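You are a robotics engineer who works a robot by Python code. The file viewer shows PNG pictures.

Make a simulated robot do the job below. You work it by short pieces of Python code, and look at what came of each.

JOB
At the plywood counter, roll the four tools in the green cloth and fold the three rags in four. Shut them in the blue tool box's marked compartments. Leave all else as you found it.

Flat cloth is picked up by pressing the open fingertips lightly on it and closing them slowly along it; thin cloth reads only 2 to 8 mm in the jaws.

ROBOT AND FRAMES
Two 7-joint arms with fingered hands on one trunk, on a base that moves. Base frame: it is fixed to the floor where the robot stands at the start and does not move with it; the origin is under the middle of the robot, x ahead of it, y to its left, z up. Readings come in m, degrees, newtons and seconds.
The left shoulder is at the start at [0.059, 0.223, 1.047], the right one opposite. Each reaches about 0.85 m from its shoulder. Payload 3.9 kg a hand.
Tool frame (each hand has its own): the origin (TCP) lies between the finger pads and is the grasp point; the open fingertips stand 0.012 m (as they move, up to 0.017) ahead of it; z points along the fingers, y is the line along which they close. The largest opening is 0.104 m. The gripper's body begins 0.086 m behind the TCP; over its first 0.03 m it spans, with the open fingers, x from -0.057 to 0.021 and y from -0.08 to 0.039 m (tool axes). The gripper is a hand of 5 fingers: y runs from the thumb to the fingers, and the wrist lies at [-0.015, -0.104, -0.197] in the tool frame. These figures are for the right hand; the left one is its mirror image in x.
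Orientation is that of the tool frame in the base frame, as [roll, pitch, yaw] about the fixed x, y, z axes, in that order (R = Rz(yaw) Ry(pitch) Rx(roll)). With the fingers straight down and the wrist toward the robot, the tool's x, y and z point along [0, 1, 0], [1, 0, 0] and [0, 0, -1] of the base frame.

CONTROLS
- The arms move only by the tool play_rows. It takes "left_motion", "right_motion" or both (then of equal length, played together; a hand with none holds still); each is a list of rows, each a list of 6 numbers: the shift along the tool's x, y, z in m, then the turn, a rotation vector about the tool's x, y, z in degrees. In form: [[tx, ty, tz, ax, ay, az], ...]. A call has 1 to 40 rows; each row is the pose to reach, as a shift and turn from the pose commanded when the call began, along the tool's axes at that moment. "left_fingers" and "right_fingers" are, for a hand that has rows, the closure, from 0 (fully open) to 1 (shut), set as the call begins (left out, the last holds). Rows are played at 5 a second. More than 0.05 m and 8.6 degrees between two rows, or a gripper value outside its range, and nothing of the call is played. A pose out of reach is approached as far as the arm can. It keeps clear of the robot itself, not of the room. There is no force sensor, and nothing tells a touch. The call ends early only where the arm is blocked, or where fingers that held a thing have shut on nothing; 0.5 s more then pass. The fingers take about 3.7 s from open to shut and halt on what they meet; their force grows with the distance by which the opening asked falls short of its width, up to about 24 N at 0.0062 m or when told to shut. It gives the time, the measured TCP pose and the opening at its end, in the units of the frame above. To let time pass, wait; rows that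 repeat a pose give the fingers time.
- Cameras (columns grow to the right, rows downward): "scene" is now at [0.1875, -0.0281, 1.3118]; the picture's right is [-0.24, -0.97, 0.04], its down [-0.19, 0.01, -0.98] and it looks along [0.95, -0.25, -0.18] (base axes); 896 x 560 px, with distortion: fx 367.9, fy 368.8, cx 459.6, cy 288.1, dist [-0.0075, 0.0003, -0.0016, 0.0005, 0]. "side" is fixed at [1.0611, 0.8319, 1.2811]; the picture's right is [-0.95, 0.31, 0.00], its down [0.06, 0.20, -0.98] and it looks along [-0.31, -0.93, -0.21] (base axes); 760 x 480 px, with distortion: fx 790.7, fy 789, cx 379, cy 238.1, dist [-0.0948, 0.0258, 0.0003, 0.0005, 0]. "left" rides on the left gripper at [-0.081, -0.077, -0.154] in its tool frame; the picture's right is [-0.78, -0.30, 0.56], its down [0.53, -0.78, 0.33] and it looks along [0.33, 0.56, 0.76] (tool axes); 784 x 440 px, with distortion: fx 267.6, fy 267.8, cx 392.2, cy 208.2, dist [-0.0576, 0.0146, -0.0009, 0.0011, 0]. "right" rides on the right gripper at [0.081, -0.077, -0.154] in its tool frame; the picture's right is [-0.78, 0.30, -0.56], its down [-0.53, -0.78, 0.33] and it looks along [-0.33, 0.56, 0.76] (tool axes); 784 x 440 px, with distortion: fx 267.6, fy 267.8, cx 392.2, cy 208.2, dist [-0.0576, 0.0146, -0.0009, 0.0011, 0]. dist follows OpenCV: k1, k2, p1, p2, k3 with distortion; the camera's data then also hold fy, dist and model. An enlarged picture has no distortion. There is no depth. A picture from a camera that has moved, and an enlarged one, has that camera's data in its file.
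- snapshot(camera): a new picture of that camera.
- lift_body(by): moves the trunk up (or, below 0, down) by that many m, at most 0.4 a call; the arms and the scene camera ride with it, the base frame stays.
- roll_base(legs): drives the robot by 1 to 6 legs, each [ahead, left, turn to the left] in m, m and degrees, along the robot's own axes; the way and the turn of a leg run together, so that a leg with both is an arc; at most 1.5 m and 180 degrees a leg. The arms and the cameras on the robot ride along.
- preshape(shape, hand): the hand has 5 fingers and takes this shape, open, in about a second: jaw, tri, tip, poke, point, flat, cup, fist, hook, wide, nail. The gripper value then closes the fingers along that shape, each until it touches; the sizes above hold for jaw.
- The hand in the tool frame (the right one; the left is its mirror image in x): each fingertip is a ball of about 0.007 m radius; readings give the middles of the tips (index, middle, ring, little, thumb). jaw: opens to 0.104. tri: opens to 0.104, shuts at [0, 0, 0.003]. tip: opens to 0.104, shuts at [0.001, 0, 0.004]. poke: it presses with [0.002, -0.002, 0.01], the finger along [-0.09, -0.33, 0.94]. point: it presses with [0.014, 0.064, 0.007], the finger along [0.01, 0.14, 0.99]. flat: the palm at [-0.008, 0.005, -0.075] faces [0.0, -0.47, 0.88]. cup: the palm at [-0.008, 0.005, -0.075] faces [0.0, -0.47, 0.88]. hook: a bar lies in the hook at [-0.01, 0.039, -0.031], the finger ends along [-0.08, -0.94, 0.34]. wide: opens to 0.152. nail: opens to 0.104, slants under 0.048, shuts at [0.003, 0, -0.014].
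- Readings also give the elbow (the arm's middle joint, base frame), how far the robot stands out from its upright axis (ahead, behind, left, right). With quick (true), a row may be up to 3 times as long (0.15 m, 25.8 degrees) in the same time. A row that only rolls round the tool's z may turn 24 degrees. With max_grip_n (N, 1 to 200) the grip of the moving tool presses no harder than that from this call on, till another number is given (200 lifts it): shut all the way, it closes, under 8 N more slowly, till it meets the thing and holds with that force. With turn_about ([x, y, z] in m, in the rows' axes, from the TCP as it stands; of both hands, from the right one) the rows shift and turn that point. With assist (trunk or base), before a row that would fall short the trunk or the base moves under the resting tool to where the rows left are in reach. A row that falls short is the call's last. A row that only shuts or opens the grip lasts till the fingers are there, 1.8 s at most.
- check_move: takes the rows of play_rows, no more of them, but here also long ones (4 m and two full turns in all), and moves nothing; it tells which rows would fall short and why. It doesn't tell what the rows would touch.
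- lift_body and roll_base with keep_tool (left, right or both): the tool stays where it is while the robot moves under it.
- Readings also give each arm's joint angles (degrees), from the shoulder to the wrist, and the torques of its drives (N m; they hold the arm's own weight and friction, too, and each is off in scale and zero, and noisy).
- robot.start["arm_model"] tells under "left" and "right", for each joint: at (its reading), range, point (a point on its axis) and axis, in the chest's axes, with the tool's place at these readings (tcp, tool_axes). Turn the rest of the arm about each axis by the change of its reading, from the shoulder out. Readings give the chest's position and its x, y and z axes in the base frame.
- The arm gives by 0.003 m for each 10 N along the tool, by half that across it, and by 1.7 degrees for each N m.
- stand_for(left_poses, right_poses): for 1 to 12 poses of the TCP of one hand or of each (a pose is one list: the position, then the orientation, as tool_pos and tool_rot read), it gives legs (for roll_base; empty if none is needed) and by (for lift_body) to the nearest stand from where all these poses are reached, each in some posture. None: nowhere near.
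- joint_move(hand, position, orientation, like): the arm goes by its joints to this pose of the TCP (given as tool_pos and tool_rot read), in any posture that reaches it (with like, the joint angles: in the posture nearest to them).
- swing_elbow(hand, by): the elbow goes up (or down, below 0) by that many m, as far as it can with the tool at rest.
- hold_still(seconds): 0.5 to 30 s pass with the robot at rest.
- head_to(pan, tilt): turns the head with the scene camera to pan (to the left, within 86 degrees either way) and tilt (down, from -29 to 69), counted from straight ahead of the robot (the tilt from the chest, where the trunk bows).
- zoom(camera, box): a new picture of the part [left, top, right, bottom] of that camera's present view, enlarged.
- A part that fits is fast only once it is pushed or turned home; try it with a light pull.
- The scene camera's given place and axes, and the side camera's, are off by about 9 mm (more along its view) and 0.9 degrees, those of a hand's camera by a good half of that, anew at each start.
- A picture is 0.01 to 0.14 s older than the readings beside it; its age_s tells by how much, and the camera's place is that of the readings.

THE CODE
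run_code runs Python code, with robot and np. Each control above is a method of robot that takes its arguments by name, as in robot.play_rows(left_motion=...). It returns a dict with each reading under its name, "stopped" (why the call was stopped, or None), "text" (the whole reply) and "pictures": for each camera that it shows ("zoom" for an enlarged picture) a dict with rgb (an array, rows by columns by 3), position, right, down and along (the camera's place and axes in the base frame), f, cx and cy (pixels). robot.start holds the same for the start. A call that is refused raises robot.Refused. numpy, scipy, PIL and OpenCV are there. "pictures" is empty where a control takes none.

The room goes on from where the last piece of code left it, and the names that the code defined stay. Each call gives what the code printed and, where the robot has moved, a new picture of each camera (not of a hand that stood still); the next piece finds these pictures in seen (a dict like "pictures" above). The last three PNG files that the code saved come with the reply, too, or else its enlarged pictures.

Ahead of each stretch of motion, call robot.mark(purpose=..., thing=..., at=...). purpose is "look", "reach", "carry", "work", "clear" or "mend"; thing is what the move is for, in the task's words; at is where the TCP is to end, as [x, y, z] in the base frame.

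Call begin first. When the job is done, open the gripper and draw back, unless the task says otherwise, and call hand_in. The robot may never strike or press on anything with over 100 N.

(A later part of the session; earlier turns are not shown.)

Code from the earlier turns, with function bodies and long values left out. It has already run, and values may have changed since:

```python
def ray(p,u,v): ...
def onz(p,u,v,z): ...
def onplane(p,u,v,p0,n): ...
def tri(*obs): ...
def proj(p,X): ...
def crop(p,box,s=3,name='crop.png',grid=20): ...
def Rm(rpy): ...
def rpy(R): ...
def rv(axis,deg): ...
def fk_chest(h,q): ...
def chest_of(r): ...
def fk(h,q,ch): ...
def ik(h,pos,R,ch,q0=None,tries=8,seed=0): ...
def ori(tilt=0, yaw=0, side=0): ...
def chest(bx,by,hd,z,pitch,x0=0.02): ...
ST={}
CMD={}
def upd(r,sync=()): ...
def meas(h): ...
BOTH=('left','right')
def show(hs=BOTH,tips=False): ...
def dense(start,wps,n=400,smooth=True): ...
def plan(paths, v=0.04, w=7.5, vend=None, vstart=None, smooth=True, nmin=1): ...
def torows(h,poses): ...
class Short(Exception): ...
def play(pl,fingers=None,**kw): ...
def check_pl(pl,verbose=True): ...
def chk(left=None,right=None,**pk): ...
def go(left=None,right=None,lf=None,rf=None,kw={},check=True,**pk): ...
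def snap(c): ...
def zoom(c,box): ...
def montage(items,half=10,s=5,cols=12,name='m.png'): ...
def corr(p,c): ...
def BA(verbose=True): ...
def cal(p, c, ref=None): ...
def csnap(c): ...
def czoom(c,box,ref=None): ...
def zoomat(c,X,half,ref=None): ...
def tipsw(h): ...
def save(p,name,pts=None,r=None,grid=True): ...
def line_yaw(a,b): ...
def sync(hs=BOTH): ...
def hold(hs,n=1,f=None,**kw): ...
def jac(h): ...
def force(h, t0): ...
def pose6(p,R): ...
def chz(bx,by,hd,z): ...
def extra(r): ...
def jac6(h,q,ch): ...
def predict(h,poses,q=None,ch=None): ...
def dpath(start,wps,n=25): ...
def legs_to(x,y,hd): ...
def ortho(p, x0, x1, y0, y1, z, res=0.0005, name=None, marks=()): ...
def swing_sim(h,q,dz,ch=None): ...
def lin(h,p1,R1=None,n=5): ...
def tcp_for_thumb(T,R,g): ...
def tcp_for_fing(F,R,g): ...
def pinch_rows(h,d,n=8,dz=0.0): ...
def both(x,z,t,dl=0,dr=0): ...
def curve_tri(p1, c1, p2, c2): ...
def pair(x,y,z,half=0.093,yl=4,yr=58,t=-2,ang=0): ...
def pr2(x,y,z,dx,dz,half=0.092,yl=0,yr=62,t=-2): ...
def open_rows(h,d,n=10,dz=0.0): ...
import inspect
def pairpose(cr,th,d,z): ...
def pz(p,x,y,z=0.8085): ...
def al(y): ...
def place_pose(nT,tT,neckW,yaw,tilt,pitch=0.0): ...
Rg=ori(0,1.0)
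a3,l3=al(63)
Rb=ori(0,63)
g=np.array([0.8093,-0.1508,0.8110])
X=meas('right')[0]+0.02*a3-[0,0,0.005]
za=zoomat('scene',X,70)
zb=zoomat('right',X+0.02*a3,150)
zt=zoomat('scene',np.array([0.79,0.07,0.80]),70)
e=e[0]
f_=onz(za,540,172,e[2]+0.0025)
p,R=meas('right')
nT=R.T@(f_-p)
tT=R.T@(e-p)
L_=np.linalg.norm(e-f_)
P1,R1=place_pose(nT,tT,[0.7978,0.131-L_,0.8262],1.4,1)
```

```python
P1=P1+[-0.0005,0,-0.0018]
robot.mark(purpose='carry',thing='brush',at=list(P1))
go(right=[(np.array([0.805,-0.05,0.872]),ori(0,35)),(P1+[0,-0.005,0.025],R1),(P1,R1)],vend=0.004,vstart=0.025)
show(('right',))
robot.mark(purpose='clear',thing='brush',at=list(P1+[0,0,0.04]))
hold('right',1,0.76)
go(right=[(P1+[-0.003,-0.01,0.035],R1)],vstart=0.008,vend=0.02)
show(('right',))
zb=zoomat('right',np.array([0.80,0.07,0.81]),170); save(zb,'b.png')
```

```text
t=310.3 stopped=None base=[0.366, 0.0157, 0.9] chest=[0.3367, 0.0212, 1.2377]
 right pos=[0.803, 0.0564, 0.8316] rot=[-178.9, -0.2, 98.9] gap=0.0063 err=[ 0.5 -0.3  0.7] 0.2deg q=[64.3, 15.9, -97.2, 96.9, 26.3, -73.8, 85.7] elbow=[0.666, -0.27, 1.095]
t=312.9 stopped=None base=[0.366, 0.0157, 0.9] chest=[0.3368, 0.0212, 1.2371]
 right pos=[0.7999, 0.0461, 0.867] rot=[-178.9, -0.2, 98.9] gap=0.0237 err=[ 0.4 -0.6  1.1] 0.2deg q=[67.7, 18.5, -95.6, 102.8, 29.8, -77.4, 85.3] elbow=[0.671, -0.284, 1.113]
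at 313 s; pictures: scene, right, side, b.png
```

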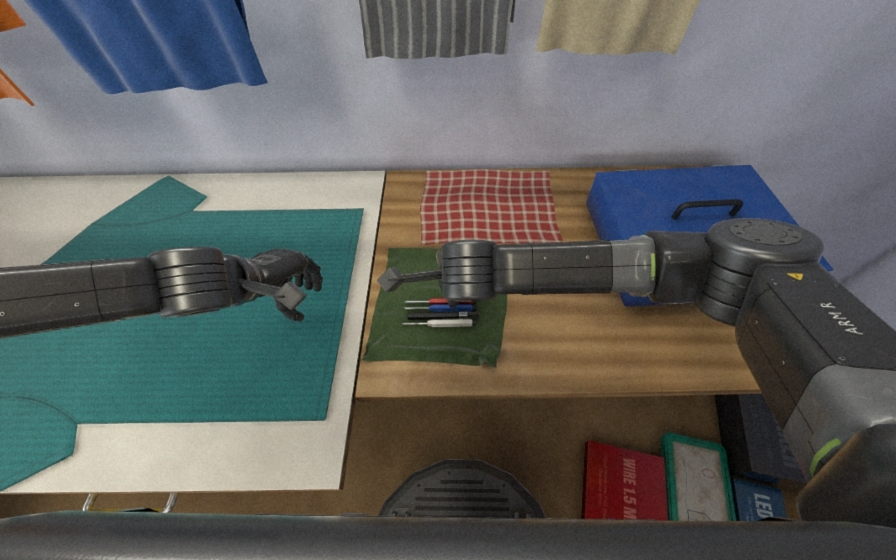

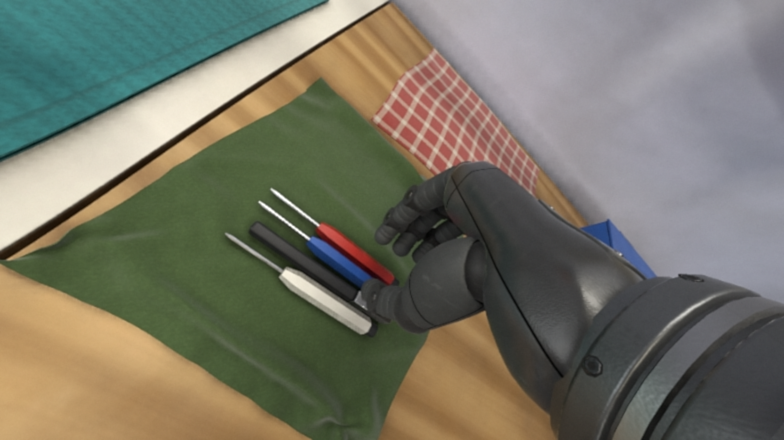

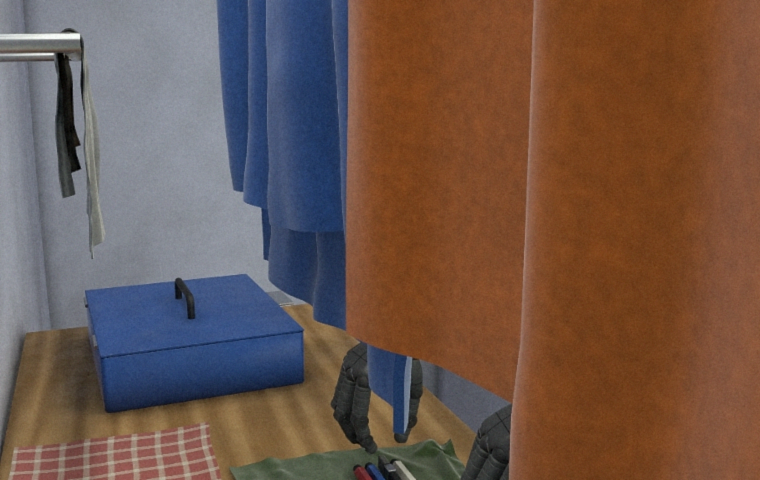

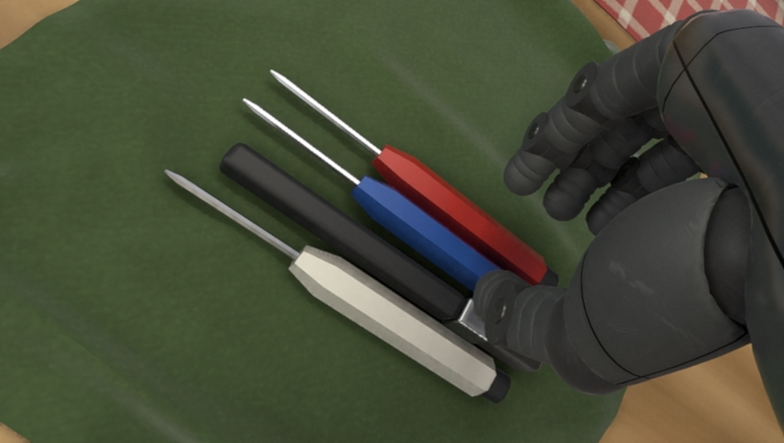

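```python
gR=np.array([0.697,-0.023,0.8088]); gL=np.array([0.704,0.174,0.8088]); RR=ori(-2,8); RL=ori(-2,-6)
robot.mark(purpose='reach',thing='green cloth',at=list(gR))
go(right=[(np.array([0.745,0.0,0.868]),ori(0,9)),(gR+[0,0,0.03],RR)],left=[(np.array([0.725,0.225,0.872]),ori(-1,-8)),(gL+[0,0,0.03],RL)],lf=0.635,rf=0.635,vstart=0.025,vend=0.01)
show(tips=True)
za=zoomat('scene',np.array([0.75,0.07,0.80]),110); ortho(za,0.63,0.87,-0.10,0.24,0.803,0.0004,'o.png',marks=list(tipsw('right'))+list(tipsw('left')))
zb=zoomat('right',np.array([0.70,-0.01,0.805]),150); save(zb,'b.png')
zc=zoomat('left',np.array([0.70,0.17,0.805]),150); save(zc,'c.png')
```

```text
t=315.1 stopped=None base=[0.366, 0.0157, 0.9] chest=[0.3364, 0.0199, 1.2374]
 left pos=[0.7032, 0.1749, 0.8384] rot=[177.8, -0.2, 83.9] gap=0.0385 err=[-0.8  0.9 -0.4] 0.3deg q=[71.1, 48.3, -117.3, 129.9, 9.3, -71.2, 100.2] elbow=[0.585, 0.479, 1.153]
   tips=[[0.7285, 0.1661, 0.8354], [0.7305, 0.1837, 0.8352], [0.7328, 0.1987, 0.8383], [0.7355, 0.2148, 0.8524], [0.6767, 0.1772, 0.8341]] tq=[15.48, 1.3, 4.3, 3.34, -0.69, -0.06, 0.01]
 right pos=[0.6974, -0.0229, 0.8392] rot=[178.0, 0.1, 98.1] gap=0.0348 err=[0.4 0.1 0.4] 0.1deg q=[60.2, 30.4, -104.4, 124.6, 12.2, -85.9, 97.0] elbow=[0.63, -0.349, 1.086]
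   tips=[[0.7228, -0.0133, 0.835], [0.7253, -0.0302, 0.8362], [0.7275, -0.0468, 0.8399], [0.7319, -0.0615, 0.8516], [0.6718, -0.0272, 0.8349]] tq=[15.19, 0.19, 4.28, 1.7, -0.89, 0.11, 0.04]
at 315 s; pictures: scene, right, left, side, o.png, b.png, c.png
```

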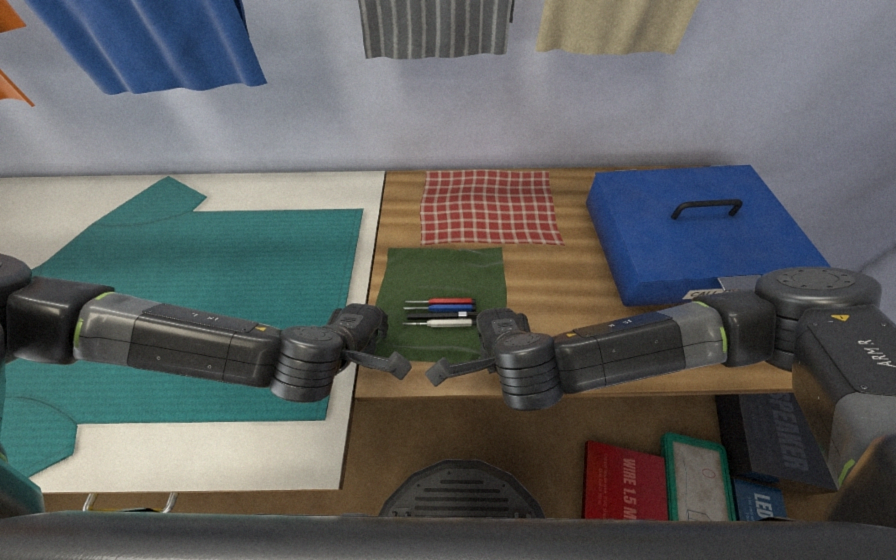

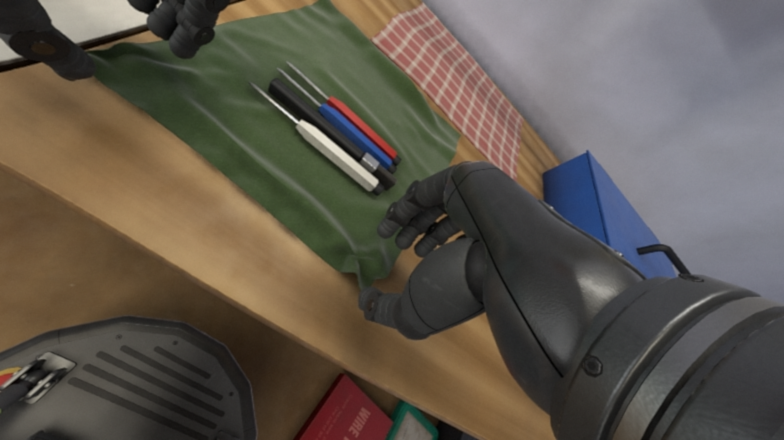

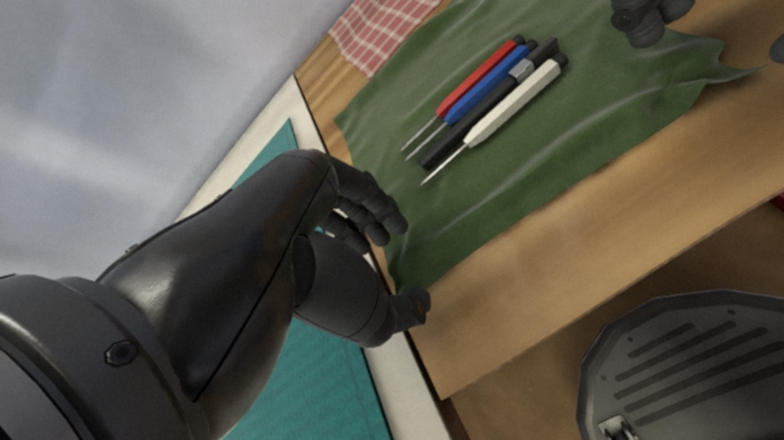

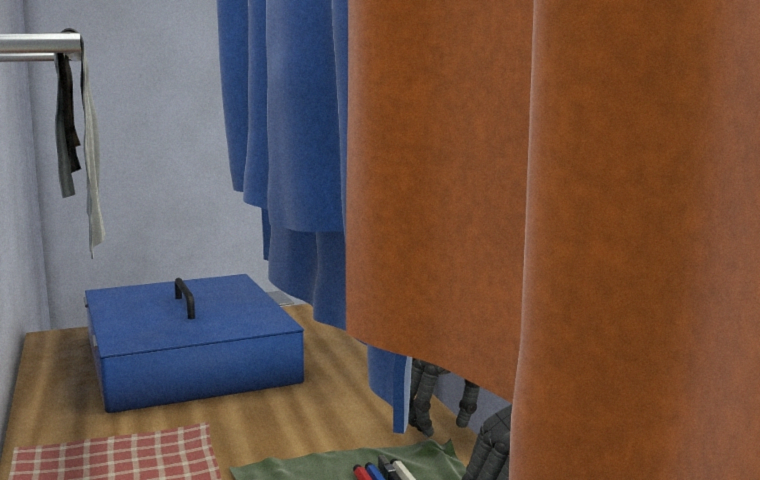

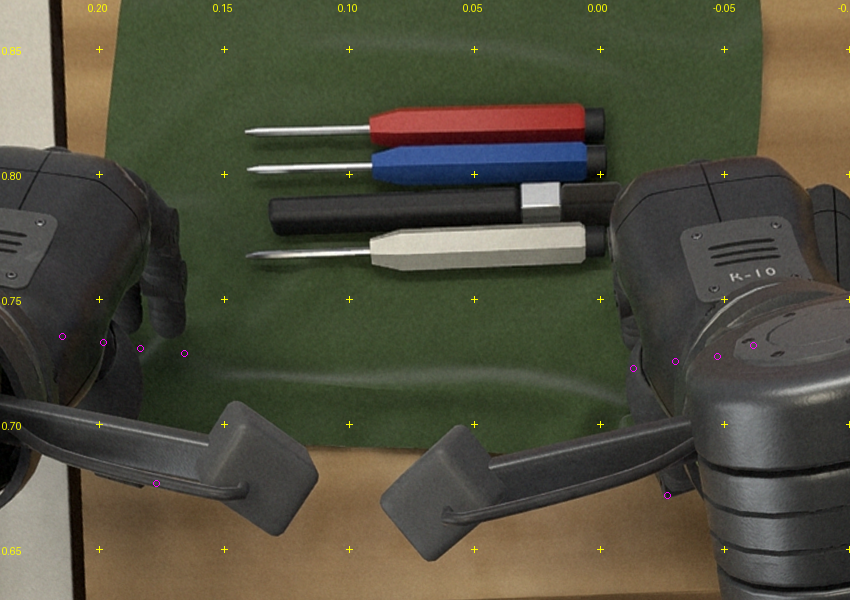

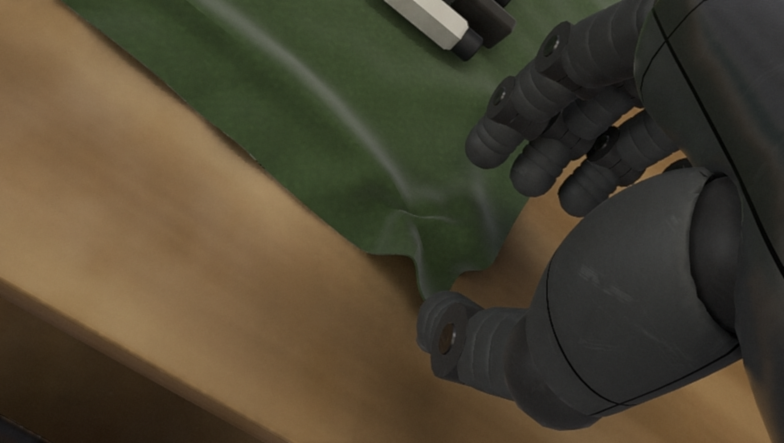

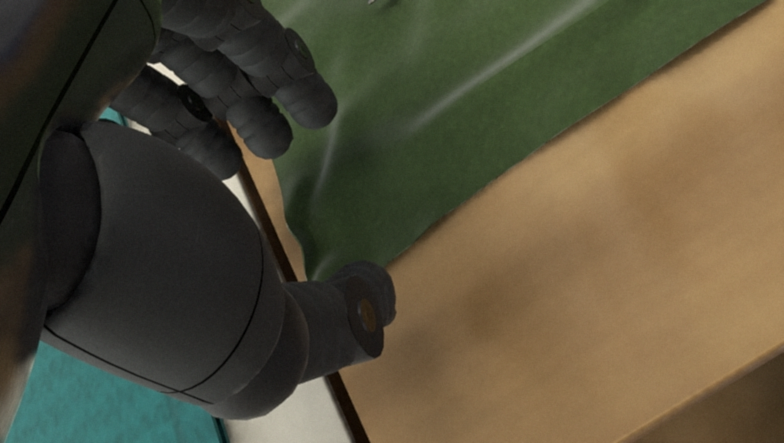

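```python
pl_=csnap('left'); ps_=csnap('side')
print(tri((pl_,766,68),(ps_,451,440)))
print('hem R',onz(zb,366,253,0.803),onz(zb,260,165,0.803),'right edge',onz(zb,495,262,0.803),onz(zb,525,200,0.803))
print('hem L',onz(zc,392,262,0.802),onz(zc,480,195,0.802),'left edge',onz(zc,283,200,0.803))
```

```text
(array([ 0.6792, -0.0361,  0.8077]), [0.0008, 0.0008])
hem R [ 0.6848 -0.0072  0.803 ] [0.687  0.0331 0.803 ] right edge [ 0.709 -0.047  0.803] [ 0.7361 -0.0476  0.803 ]
hem L [0.6892 0.1764 0.802 ] [0.6907 0.1443 0.802 ] left edge [0.7269 0.2007 0.803 ]
at 315 s; pictures: none, as the robot has not moved
```

```python
gR=np.array([0.6955,-0.0215,0.8090]); gL=np.array([0.7042,0.174,0.8090])
go(right=[(gR+[0,0,0.006],RR)],left=[(gL+[0,0,0.006],RL)],vend=0.006,vstart=0.012)
t0={h:ST[h+'_joint torques'] for h in BOTH}
play({'right':lin('right',gR,n=2),'left':lin('left',gL,n=2)})
print([np.round(force(h,t0[h]),1) for h in BOTH]); show()
robot.mark(purpose='work',thing='green cloth',at=list(gR+[0.019,0,0]))
play({h:pinch_rows(h,0.018) for h in BOTH},{h:1.0 for h in BOTH},max_grip_n=20)
show(tips=True)
```

```text
[array([-3.5,  0.2, 12.3]), array([-0.1,  0.4,  5.2])]
t=316.9 stopped=None base=[0.366, 0.0157, 0.9] chest=[0.3349, 0.0197, 1.2375]
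 left pos=[0.7034, 0.1737, 0.8129] rot=[178.0, -0.1, 83.8] gap=0.0392 err=[-0.8 -0.3  3.9] 0.2deg q=[67.6, 47.0, -117.3, 125.8, 6.5, -69.0, 101.1] elbow=[0.584, 0.473, 1.138]
 right pos=[0.6949, -0.0212, 0.8125] rot=[178.1, 0.0, 98.2] gap=0.0366 err=[-0.6  0.3  3.5] 0.2deg q=[57.1, 29.7, -105.5, 120.8, 8.9, -83.2, 97.5] elbow=[0.623, -0.346, 1.072]
t=319.4 stopped=None base=[0.3661, 0.0157, 0.9] chest=[0.3348, 0.0199, 1.2376]
 left pos=[0.721, 0.1725, 0.8113] rot=[177.9, -0.2, 83.8] gap=0.0 err=[-1.1  0.4  2.3] 0.3deg q=[69.2, 45.8, -117.3, 122.9, 8.3, -66.9, 100.7] elbow=[0.592, 0.468, 1.142]
   tips=[[0.7164, 0.168, 0.809], [0.7196, 0.1829, 0.8083], [0.7238, 0.2006, 0.8104], [0.727, 0.2151, 0.8233], [0.7096, 0.1738, 0.81]] tq=[12.52, 2.48, 4.04, 1.59, -0.43, -0.09, 0.09]
 right pos=[0.7122, -0.0177, 0.8133] rot=[178.1, -0.1, 98.2] gap=0.0 err=[-1.1  1.3  4.3] 0.2deg q=[58.0, 29.3, -104.1, 118.2, 10.7, -81.0, 96.0] elbow=[0.627, -0.344, 1.076]
   tips=[[0.7139, -0.0113, 0.8099], [0.7146, -0.0281, 0.8086], [0.7157, -0.0453, 0.8123], [0.7202, -0.0594, 0.8268], [0.7029, -0.0191, 0.8079]] tq=[13.47, 1.6, 3.0, -0.1, -0.68, 0.05, 0.01]
at 320 s; pictures: scene, right, left, side
```

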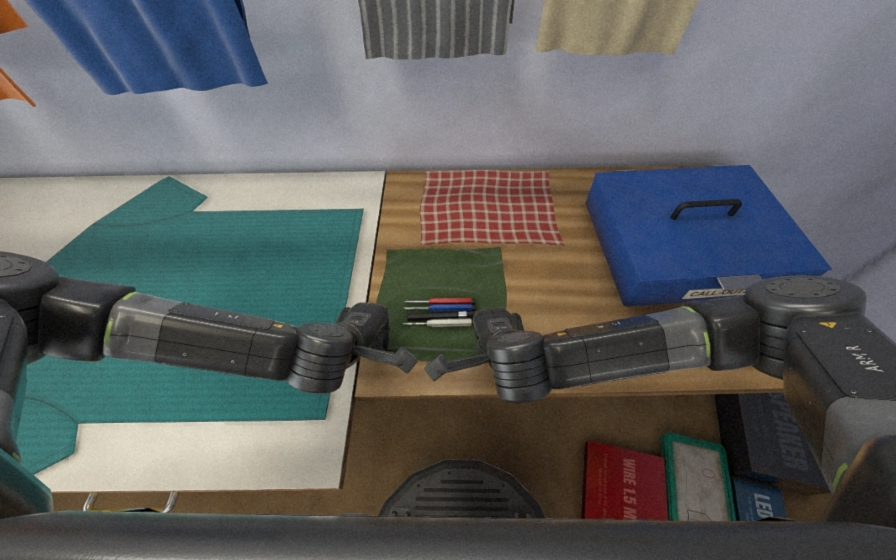

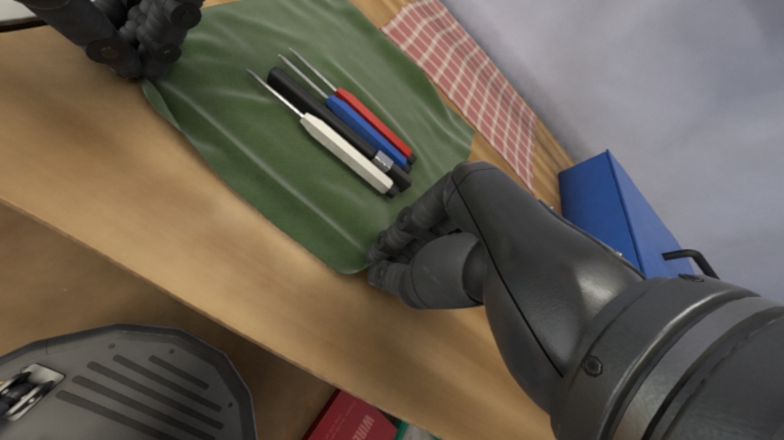

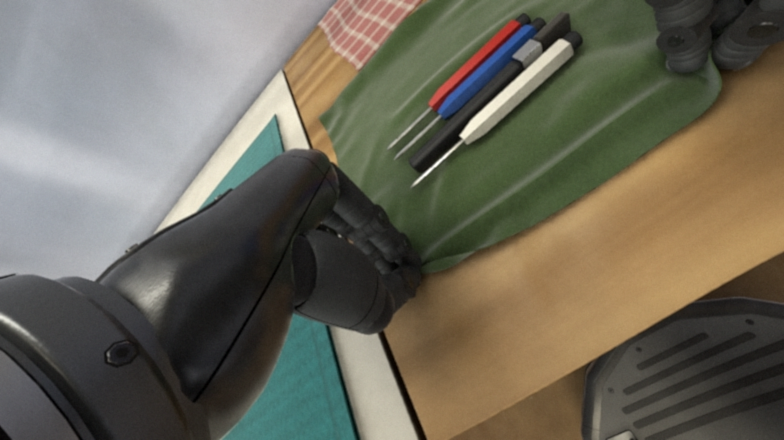

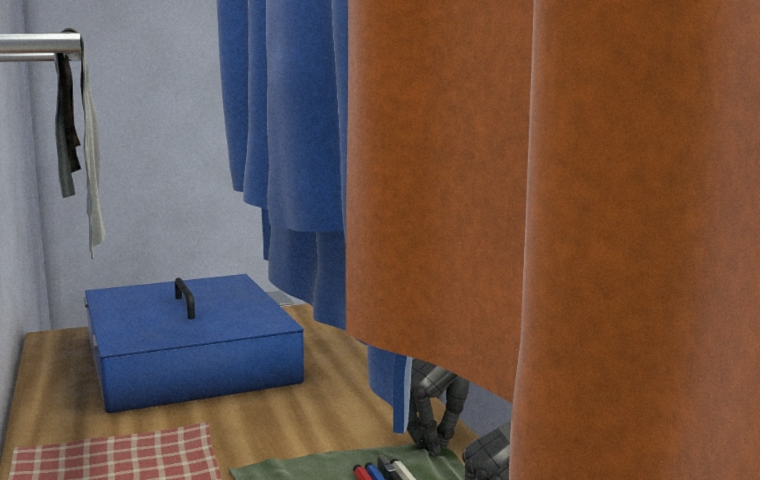

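```python
def two(x,z,tilt,yl=0.174,yr=-0.021,dxl=0.003):
    return (np.array([x+dxl,yl,z]),ori(tilt,-6)),(np.array([x,yr,z]),ori(tilt,8))
def go2(ws,**k): return go(left=[w_[0] for w_ in ws],right=[w_[1] for w_ in ws],**k)
robot.mark(purpose='work',thing='green cloth',at=[0.85,-0.021,0.82])
go2([two(0.721,0.830,3,dxl=0.007),two(0.741,0.850,12,dxl=0.005),two(0.772,0.858,22,yl=0.176,yr=-0.023)],v=0.012,vstart=0.005,vend=0.007)
show()
zb=zoomat('right',np.array([0.77,0.06,0.83]),200); save(zb,'b.png')
zc=zoomat('side',np.array([0.79,0.0,0.83]),130); save(zc,'c.png')
```

```text
t=321.9 stopped=None base=[0.366, 0.0157, 0.9] chest=[0.3378, 0.0198, 1.2376]
 left pos=[0.775, 0.1764, 0.8571] rot=[-157.9, 0.0, 83.9] gap=0.0004 err=[ 0.   0.4 -0.9] 0.1deg q=[85.8, 39.5, -113.6, 105.5, 63.2, -59.5, 69.5] elbow=[0.633, 0.441, 1.209]
 right pos=[0.7727, -0.0227, 0.8583] rot=[-158.2, -0.1, 97.8] gap=0.0 err=[0.7 0.3 0.3] 0.3deg q=[70.6, 26.4, -93.7, 100.5, 55.4, -76.1, 72.1] elbow=[0.664, -0.328, 1.134]
at 322 s; pictures: scene, right, left, side, b.png, c.png
```

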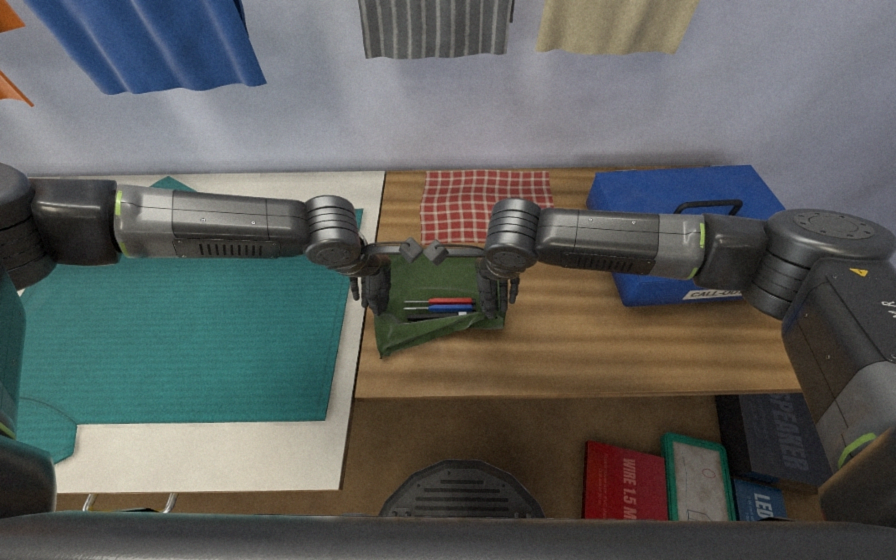

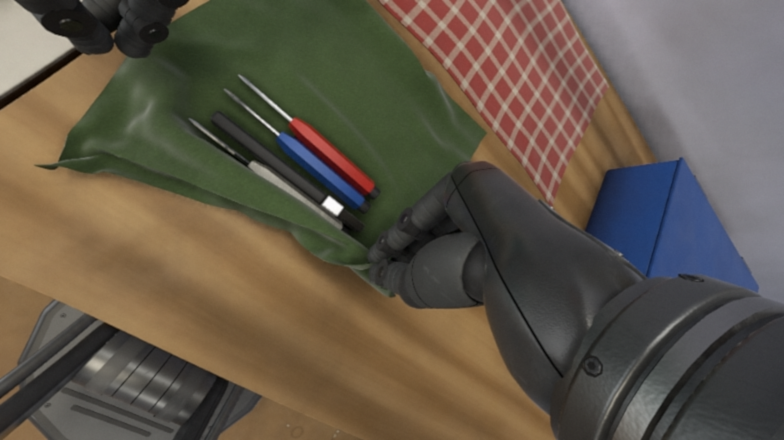

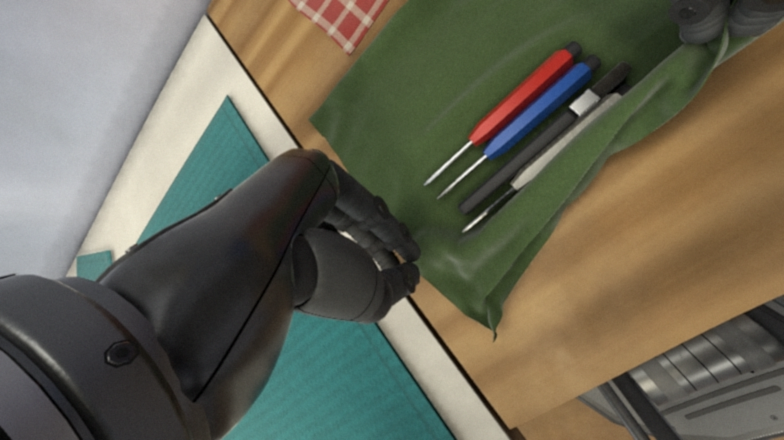

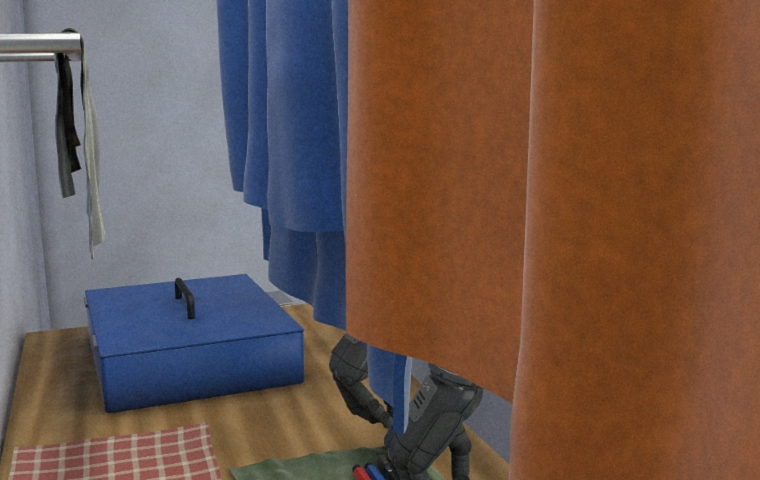

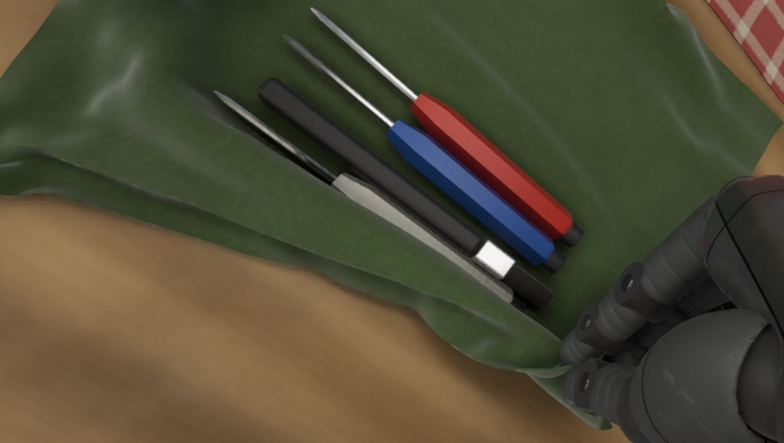

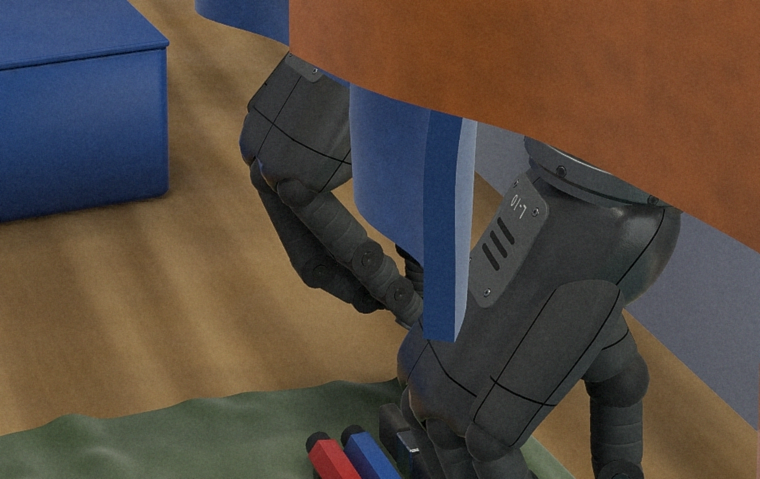

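```python
X=np.array([0.72,0.16,0.82])
za=zoomat('scene',X,60); save(za,'a.png')
zb=zoomat('right',X,110); save(zb,'b.png')
zc=zoomat('left',X,120); save(zc,'c.png')
```

```text
at 322 s; pictures: a.png, b.png, c.png
```

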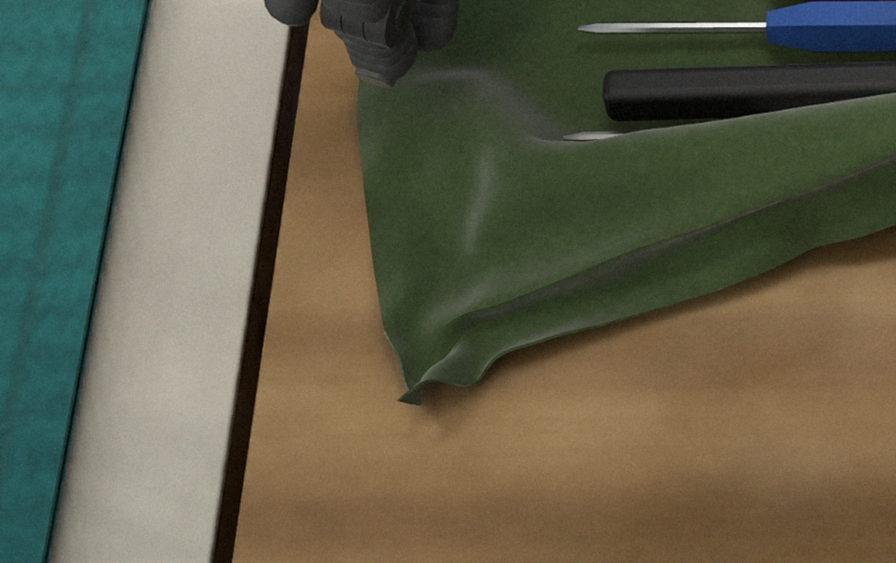

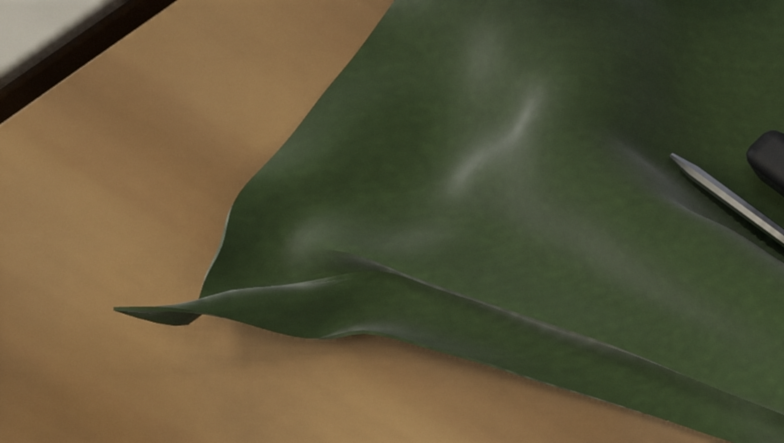

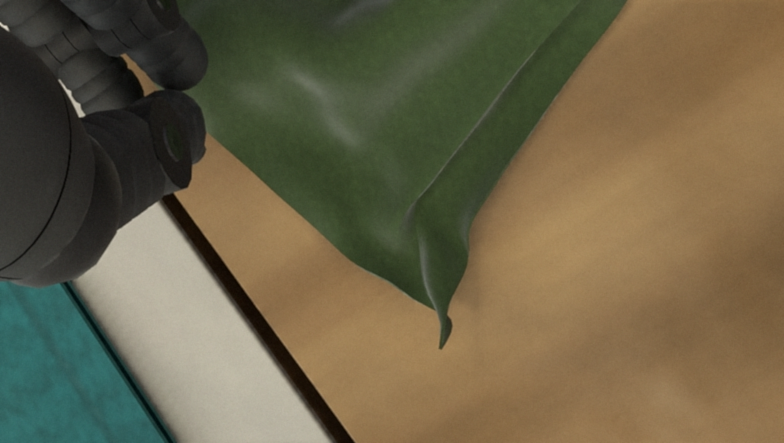

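```python
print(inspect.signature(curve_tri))
print('tip',tri((za,399,400),(zb,114,309),(zc,442,349)))
print('left edge kink',tri((za,384,331),(zb,233,203),(zc,355,262)))
print('crease start',tri((za,455,322),(zb,345,268),(zc,410,210)))
print('hem kink',tri((za,497,357),(zb,365,333),(zc,470,228)))
def ctri(p1,uv,p2,poly):
    # point of p1 against polyline in p2
    poly=np.array(poly,float); best=None
    for i in range(len(poly)-1):
        for s in np.linspace(0,1,60):
            q=poly[i]*(1-s)+poly[i+1]*s; X,e=tri((p1,*uv),(p2,*q))
            if best is None or max(e)<best[1]: best=(np.round(X,4),max(e))
    return best
for uv in [(470,150),(530,60)]: print('crease',ctri(zc,uv,za,[(455,322),(650,245),(896,160)]),ctri(zc,uv,zb,[(345,262),(600,345),(784,412)]))
for uv in [(520,150),(590,50)]: print('hem',ctri(zc,uv,za,[(497,357),(700,300),(810,248),(896,226)]),ctri(zc,uv,zb,[(365,335),(560,388),(720,441)]))
```

```text
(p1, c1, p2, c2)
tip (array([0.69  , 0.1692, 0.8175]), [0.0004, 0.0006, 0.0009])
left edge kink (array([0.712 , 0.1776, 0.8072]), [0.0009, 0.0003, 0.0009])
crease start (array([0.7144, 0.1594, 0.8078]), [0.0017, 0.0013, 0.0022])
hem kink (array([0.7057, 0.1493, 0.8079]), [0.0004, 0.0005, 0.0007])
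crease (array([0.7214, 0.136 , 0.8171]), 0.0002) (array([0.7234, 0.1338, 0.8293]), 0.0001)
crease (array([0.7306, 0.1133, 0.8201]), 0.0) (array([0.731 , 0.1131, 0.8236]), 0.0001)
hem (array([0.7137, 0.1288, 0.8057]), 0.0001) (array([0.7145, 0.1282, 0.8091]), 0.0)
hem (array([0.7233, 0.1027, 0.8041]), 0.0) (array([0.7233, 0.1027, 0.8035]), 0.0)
at 322 s; pictures: none, as the robot has not moved
```

```python
gL=np.array([0.7228,0.148,0.8095]); RL=ori(-2,8)
robot.mark(purpose='mend',thing='green cloth',at=list(gL))
go(left=[(np.array([0.745,0.160,0.860]),ori(8,2)),(gL+[0,0,0.036],RL)],lf=0.64,nmin=7,vend=0.01)
show(('left',))
go(left=[(gL+[0,0,0.005],RL)],vend=0.006,vstart=0.01)
play({'left':lin('left',gL,n=1)})
show(('left',),tips=True)
zb=zoomat('right',np.array([0.72,0.15,0.81]),110); save(zb,'b.png')
zc=zoomat('left',np.array([0.72,0.14,0.81]),120); save(zc,'c.png')
```

```text
t=324.1 stopped=None base=[0.366, 0.0157, 0.9] chest=[0.3372, 0.0197, 1.2373]
 left pos=[0.7224, 0.1482, 0.8445] rot=[177.6, 0.1, 97.9] gap=0.0355 err=[-0.4  0.2 -1. ] 0.4deg q=[73.6, 36.9, -116.5, 126.0, 17.8, -84.3, 114.3] elbow=[0.629, 0.4291, 1.15]
t=325.7 stopped=None base=[0.366, 0.0157, 0.9] chest=[0.3359, 0.0195, 1.2365]
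 left pos=[0.7227, 0.1475, 0.8132] rot=[177.9, 0.3, 97.8] gap=0.037 err=[-0.1 -0.5  3.7] 0.4deg q=[70.9, 35.4, -118.6, 121.5, 14.7, -81.2, 116.0] elbow=[0.629, 0.422, 1.135]
   tips=[[0.7496, 0.1447, 0.8103], [0.7474, 0.1618, 0.81], [0.7461, 0.1786, 0.8135], [0.7438, 0.1927, 0.8259], [0.697, 0.1456, 0.8091]] tq=[13.12, 1.56, 2.51, 0.41, -0.14, 0.1, -0.03]
at 326 s; pictures: scene, left, side, b.png, c.png
```

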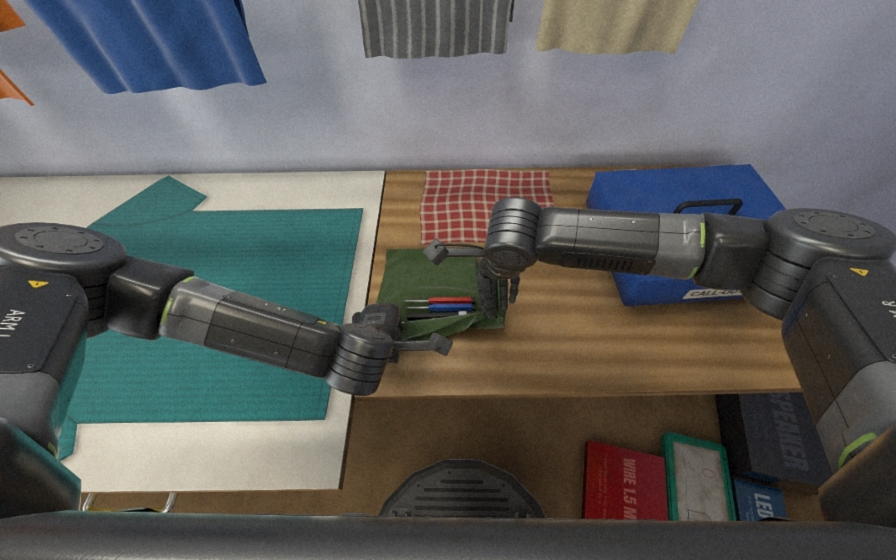

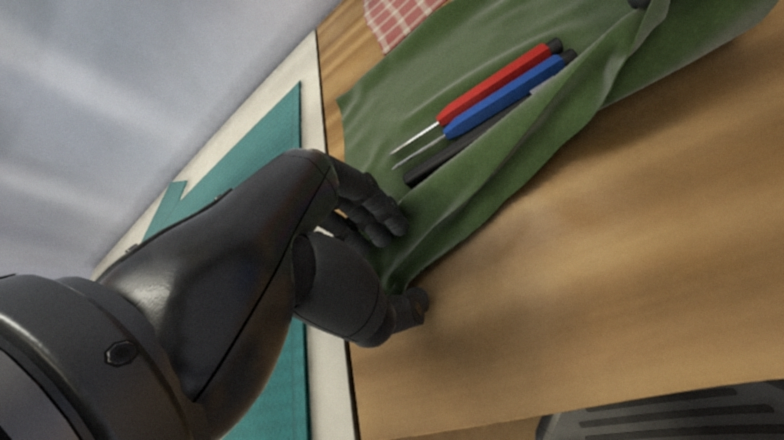

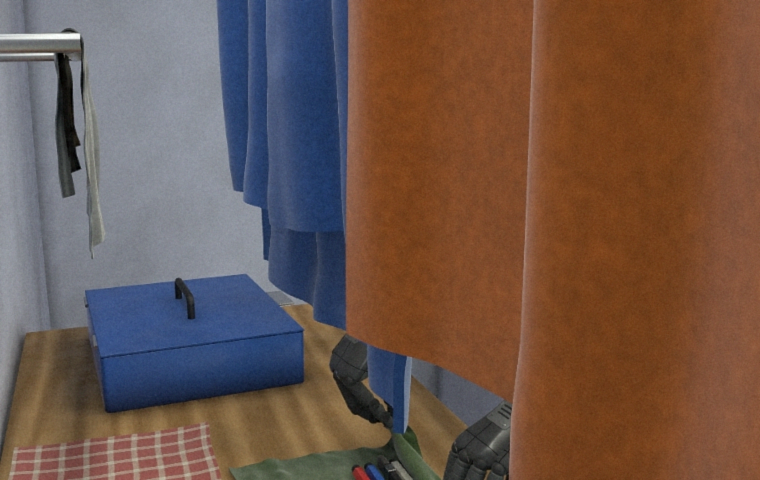

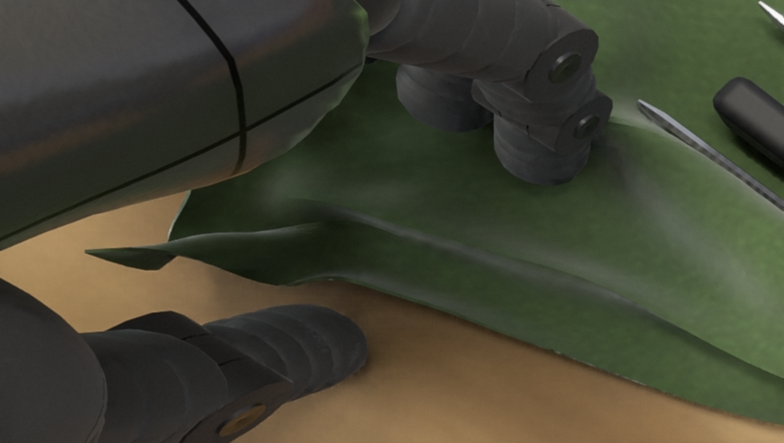

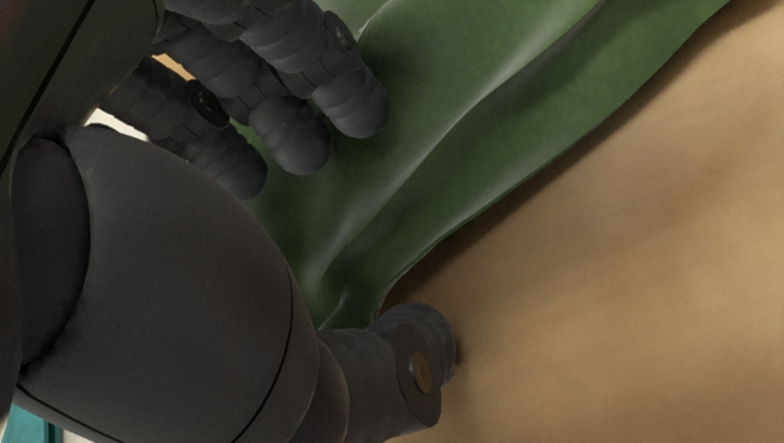

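```python
play({'left':pinch_rows('left',0.021)},{'left':1.0},max_grip_n=20)
show(('left',),tips=True)
robot.mark(purpose='work',thing='green cloth',at=[0.775,0.158,0.852])
pR,RR_=CMD['right']
go(left=[(np.array([0.748,0.153,0.828]),ori(4,2,-2)),(np.array([0.762,0.156,0.843]),ori(12,-2,-5)),(np.array([0.780,0.158,0.850]),ori(20,-4,-8))],
   right=[(pR,ori(22,7,2)),(pR+[0.002,0,0],ori(22,6,5)),(pR+[0.005,0,-0.001],ori(22,5,8))],v=0.010,vstart=0.004,vend=0.006)
show()
zb=zoomat('right',np.array([0.77,0.08,0.83]),200); save(zb,'b.png')
```

```text
t=328.4 stopped=None base=[0.366, 0.0157, 0.9] chest=[0.3358, 0.0194, 1.2364]
 left pos=[0.7424, 0.1496, 0.8137] rot=[177.9, 0.4, 97.8] gap=0.0 err=[-1.2 -1.3  4.2] 0.5deg q=[71.8, 35.8, -117.4, 118.7, 16.4, -78.2, 113.9] elbow=[0.6291, 0.423, 1.14]
   tips=[[0.7468, 0.1415, 0.8098], [0.7408, 0.1602, 0.8089], [0.7393, 0.178, 0.8134], [0.7378, 0.1929, 0.8248], [0.7336, 0.1485, 0.8095]] tq=[14.19, 1.64, 3.04, -1.01, -0.41, 0.0, 0.04]
t=330.7 stopped=None base=[0.366, 0.0157, 0.9] chest=[0.3375, 0.0198, 1.2376]
 left pos=[0.7799, 0.1584, 0.8496] rot=[-159.8, 7.5, 88.7] gap=0.0 err=[-0.1  0.4 -0.4] 0.1deg q=[86.8, 39.8, -117.4, 105.2, 62.0, -49.9, 77.3] elbow=[0.632, 0.442, 1.212]
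 right pos=[0.7774, -0.023, 0.8576] rot=[-157.6, -7.5, 92.0] gap=0.0 err=[0.4 0.  0.6] 0.2deg q=[67.8, 30.3, -90.5, 101.0, 56.3, -70.8, 74.7] elbow=[0.651, -0.348, 1.125]
at 331 s; pictures: scene, right, left, side, b.png
```

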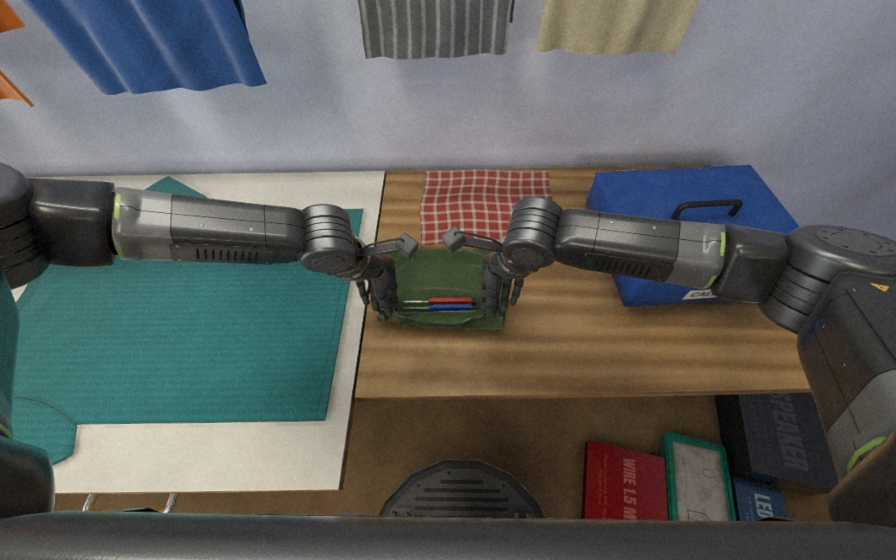

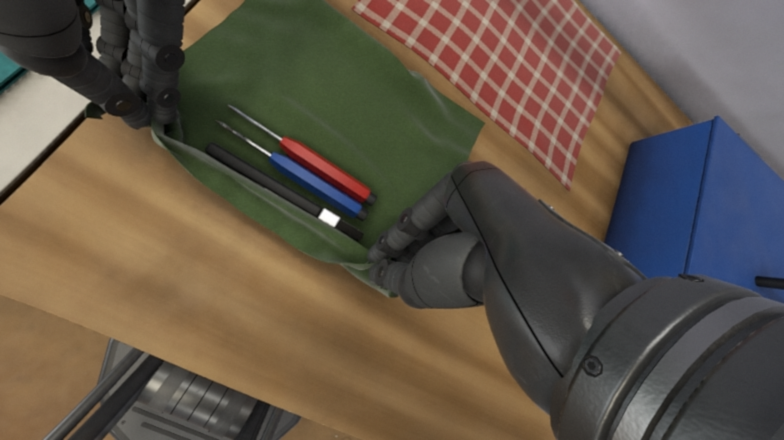

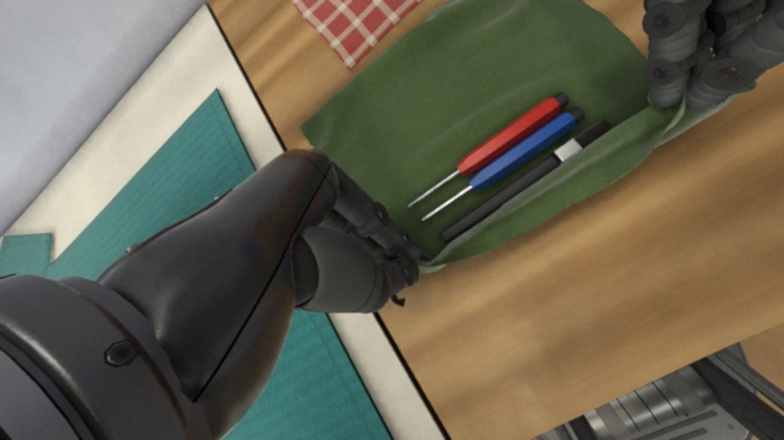

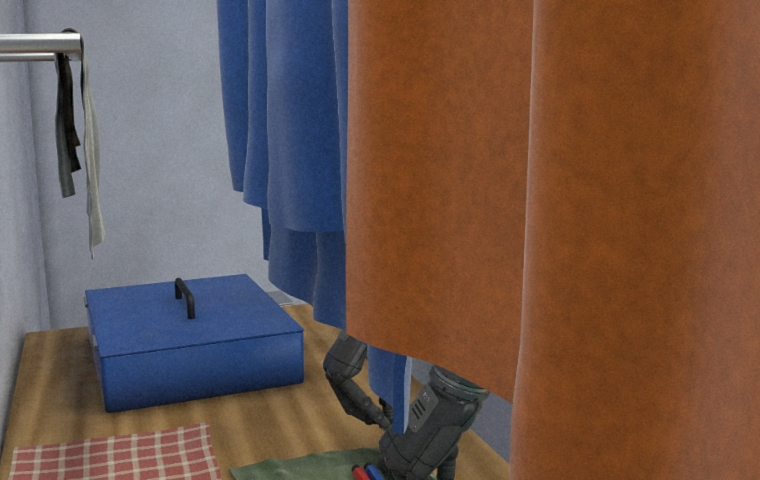

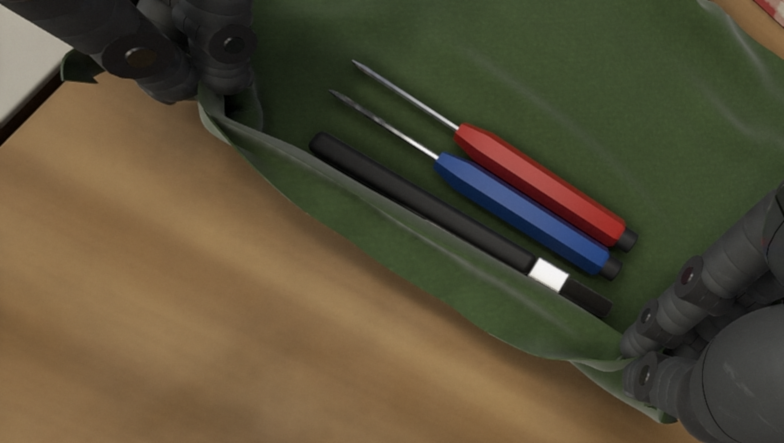

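```python
def two(x,z,tilt,dxl=0.0,dzl=-0.003,yl=0.161,yr=-0.025):
    return (np.array([x+dxl,yl,z+dzl]),ori(tilt,-3,-8)),(np.array([x,yr,z]),ori(tilt,3,8))
go2([two(0.802,0.855,28,dzl=-0.006,yl=0.16,yr=-0.024),two(0.826,0.847,34,dzl=-0.004),two(0.846,0.836,38,dzl=-0.002)],v=0.009,vstart=0.005,vend=0.005)
show()
zb=zoomat('right',np.array([0.81,0.08,0.82]),200); save(zb,'b.png')
za=zoomat('scene',np.array([0.82,0.07,0.80]),100); ortho(za,0.70,0.98,-0.10,0.24,0.812,0.0004,'o.png')
```

```text
t=333.1 stopped=None base=[0.366, 0.0157, 0.9] chest=[0.3385, 0.0197, 1.2373]
 left pos=[0.8461, 0.1609, 0.8337] rot=[-141.8, 6.5, 91.8] gap=0.0 err=[ 0.1 -0.1 -0.3] 0.3deg q=[81.8, 25.7, -111.4, 68.5, 98.0, -60.1, 41.8] elbow=[0.67, 0.372, 1.185]
 right pos=[0.8463, -0.0248, 0.836] rot=[-141.8, -6.4, 88.2] gap=0.0 err=[0.3 0.2 0. ] 0.2deg q=[69.1, 17.3, -87.3, 64.8, 77.9, -73.8, 50.1] elbow=[0.677, -0.278, 1.122]
at 333 s; pictures: scene, right, left, side, b.png, o.png
```

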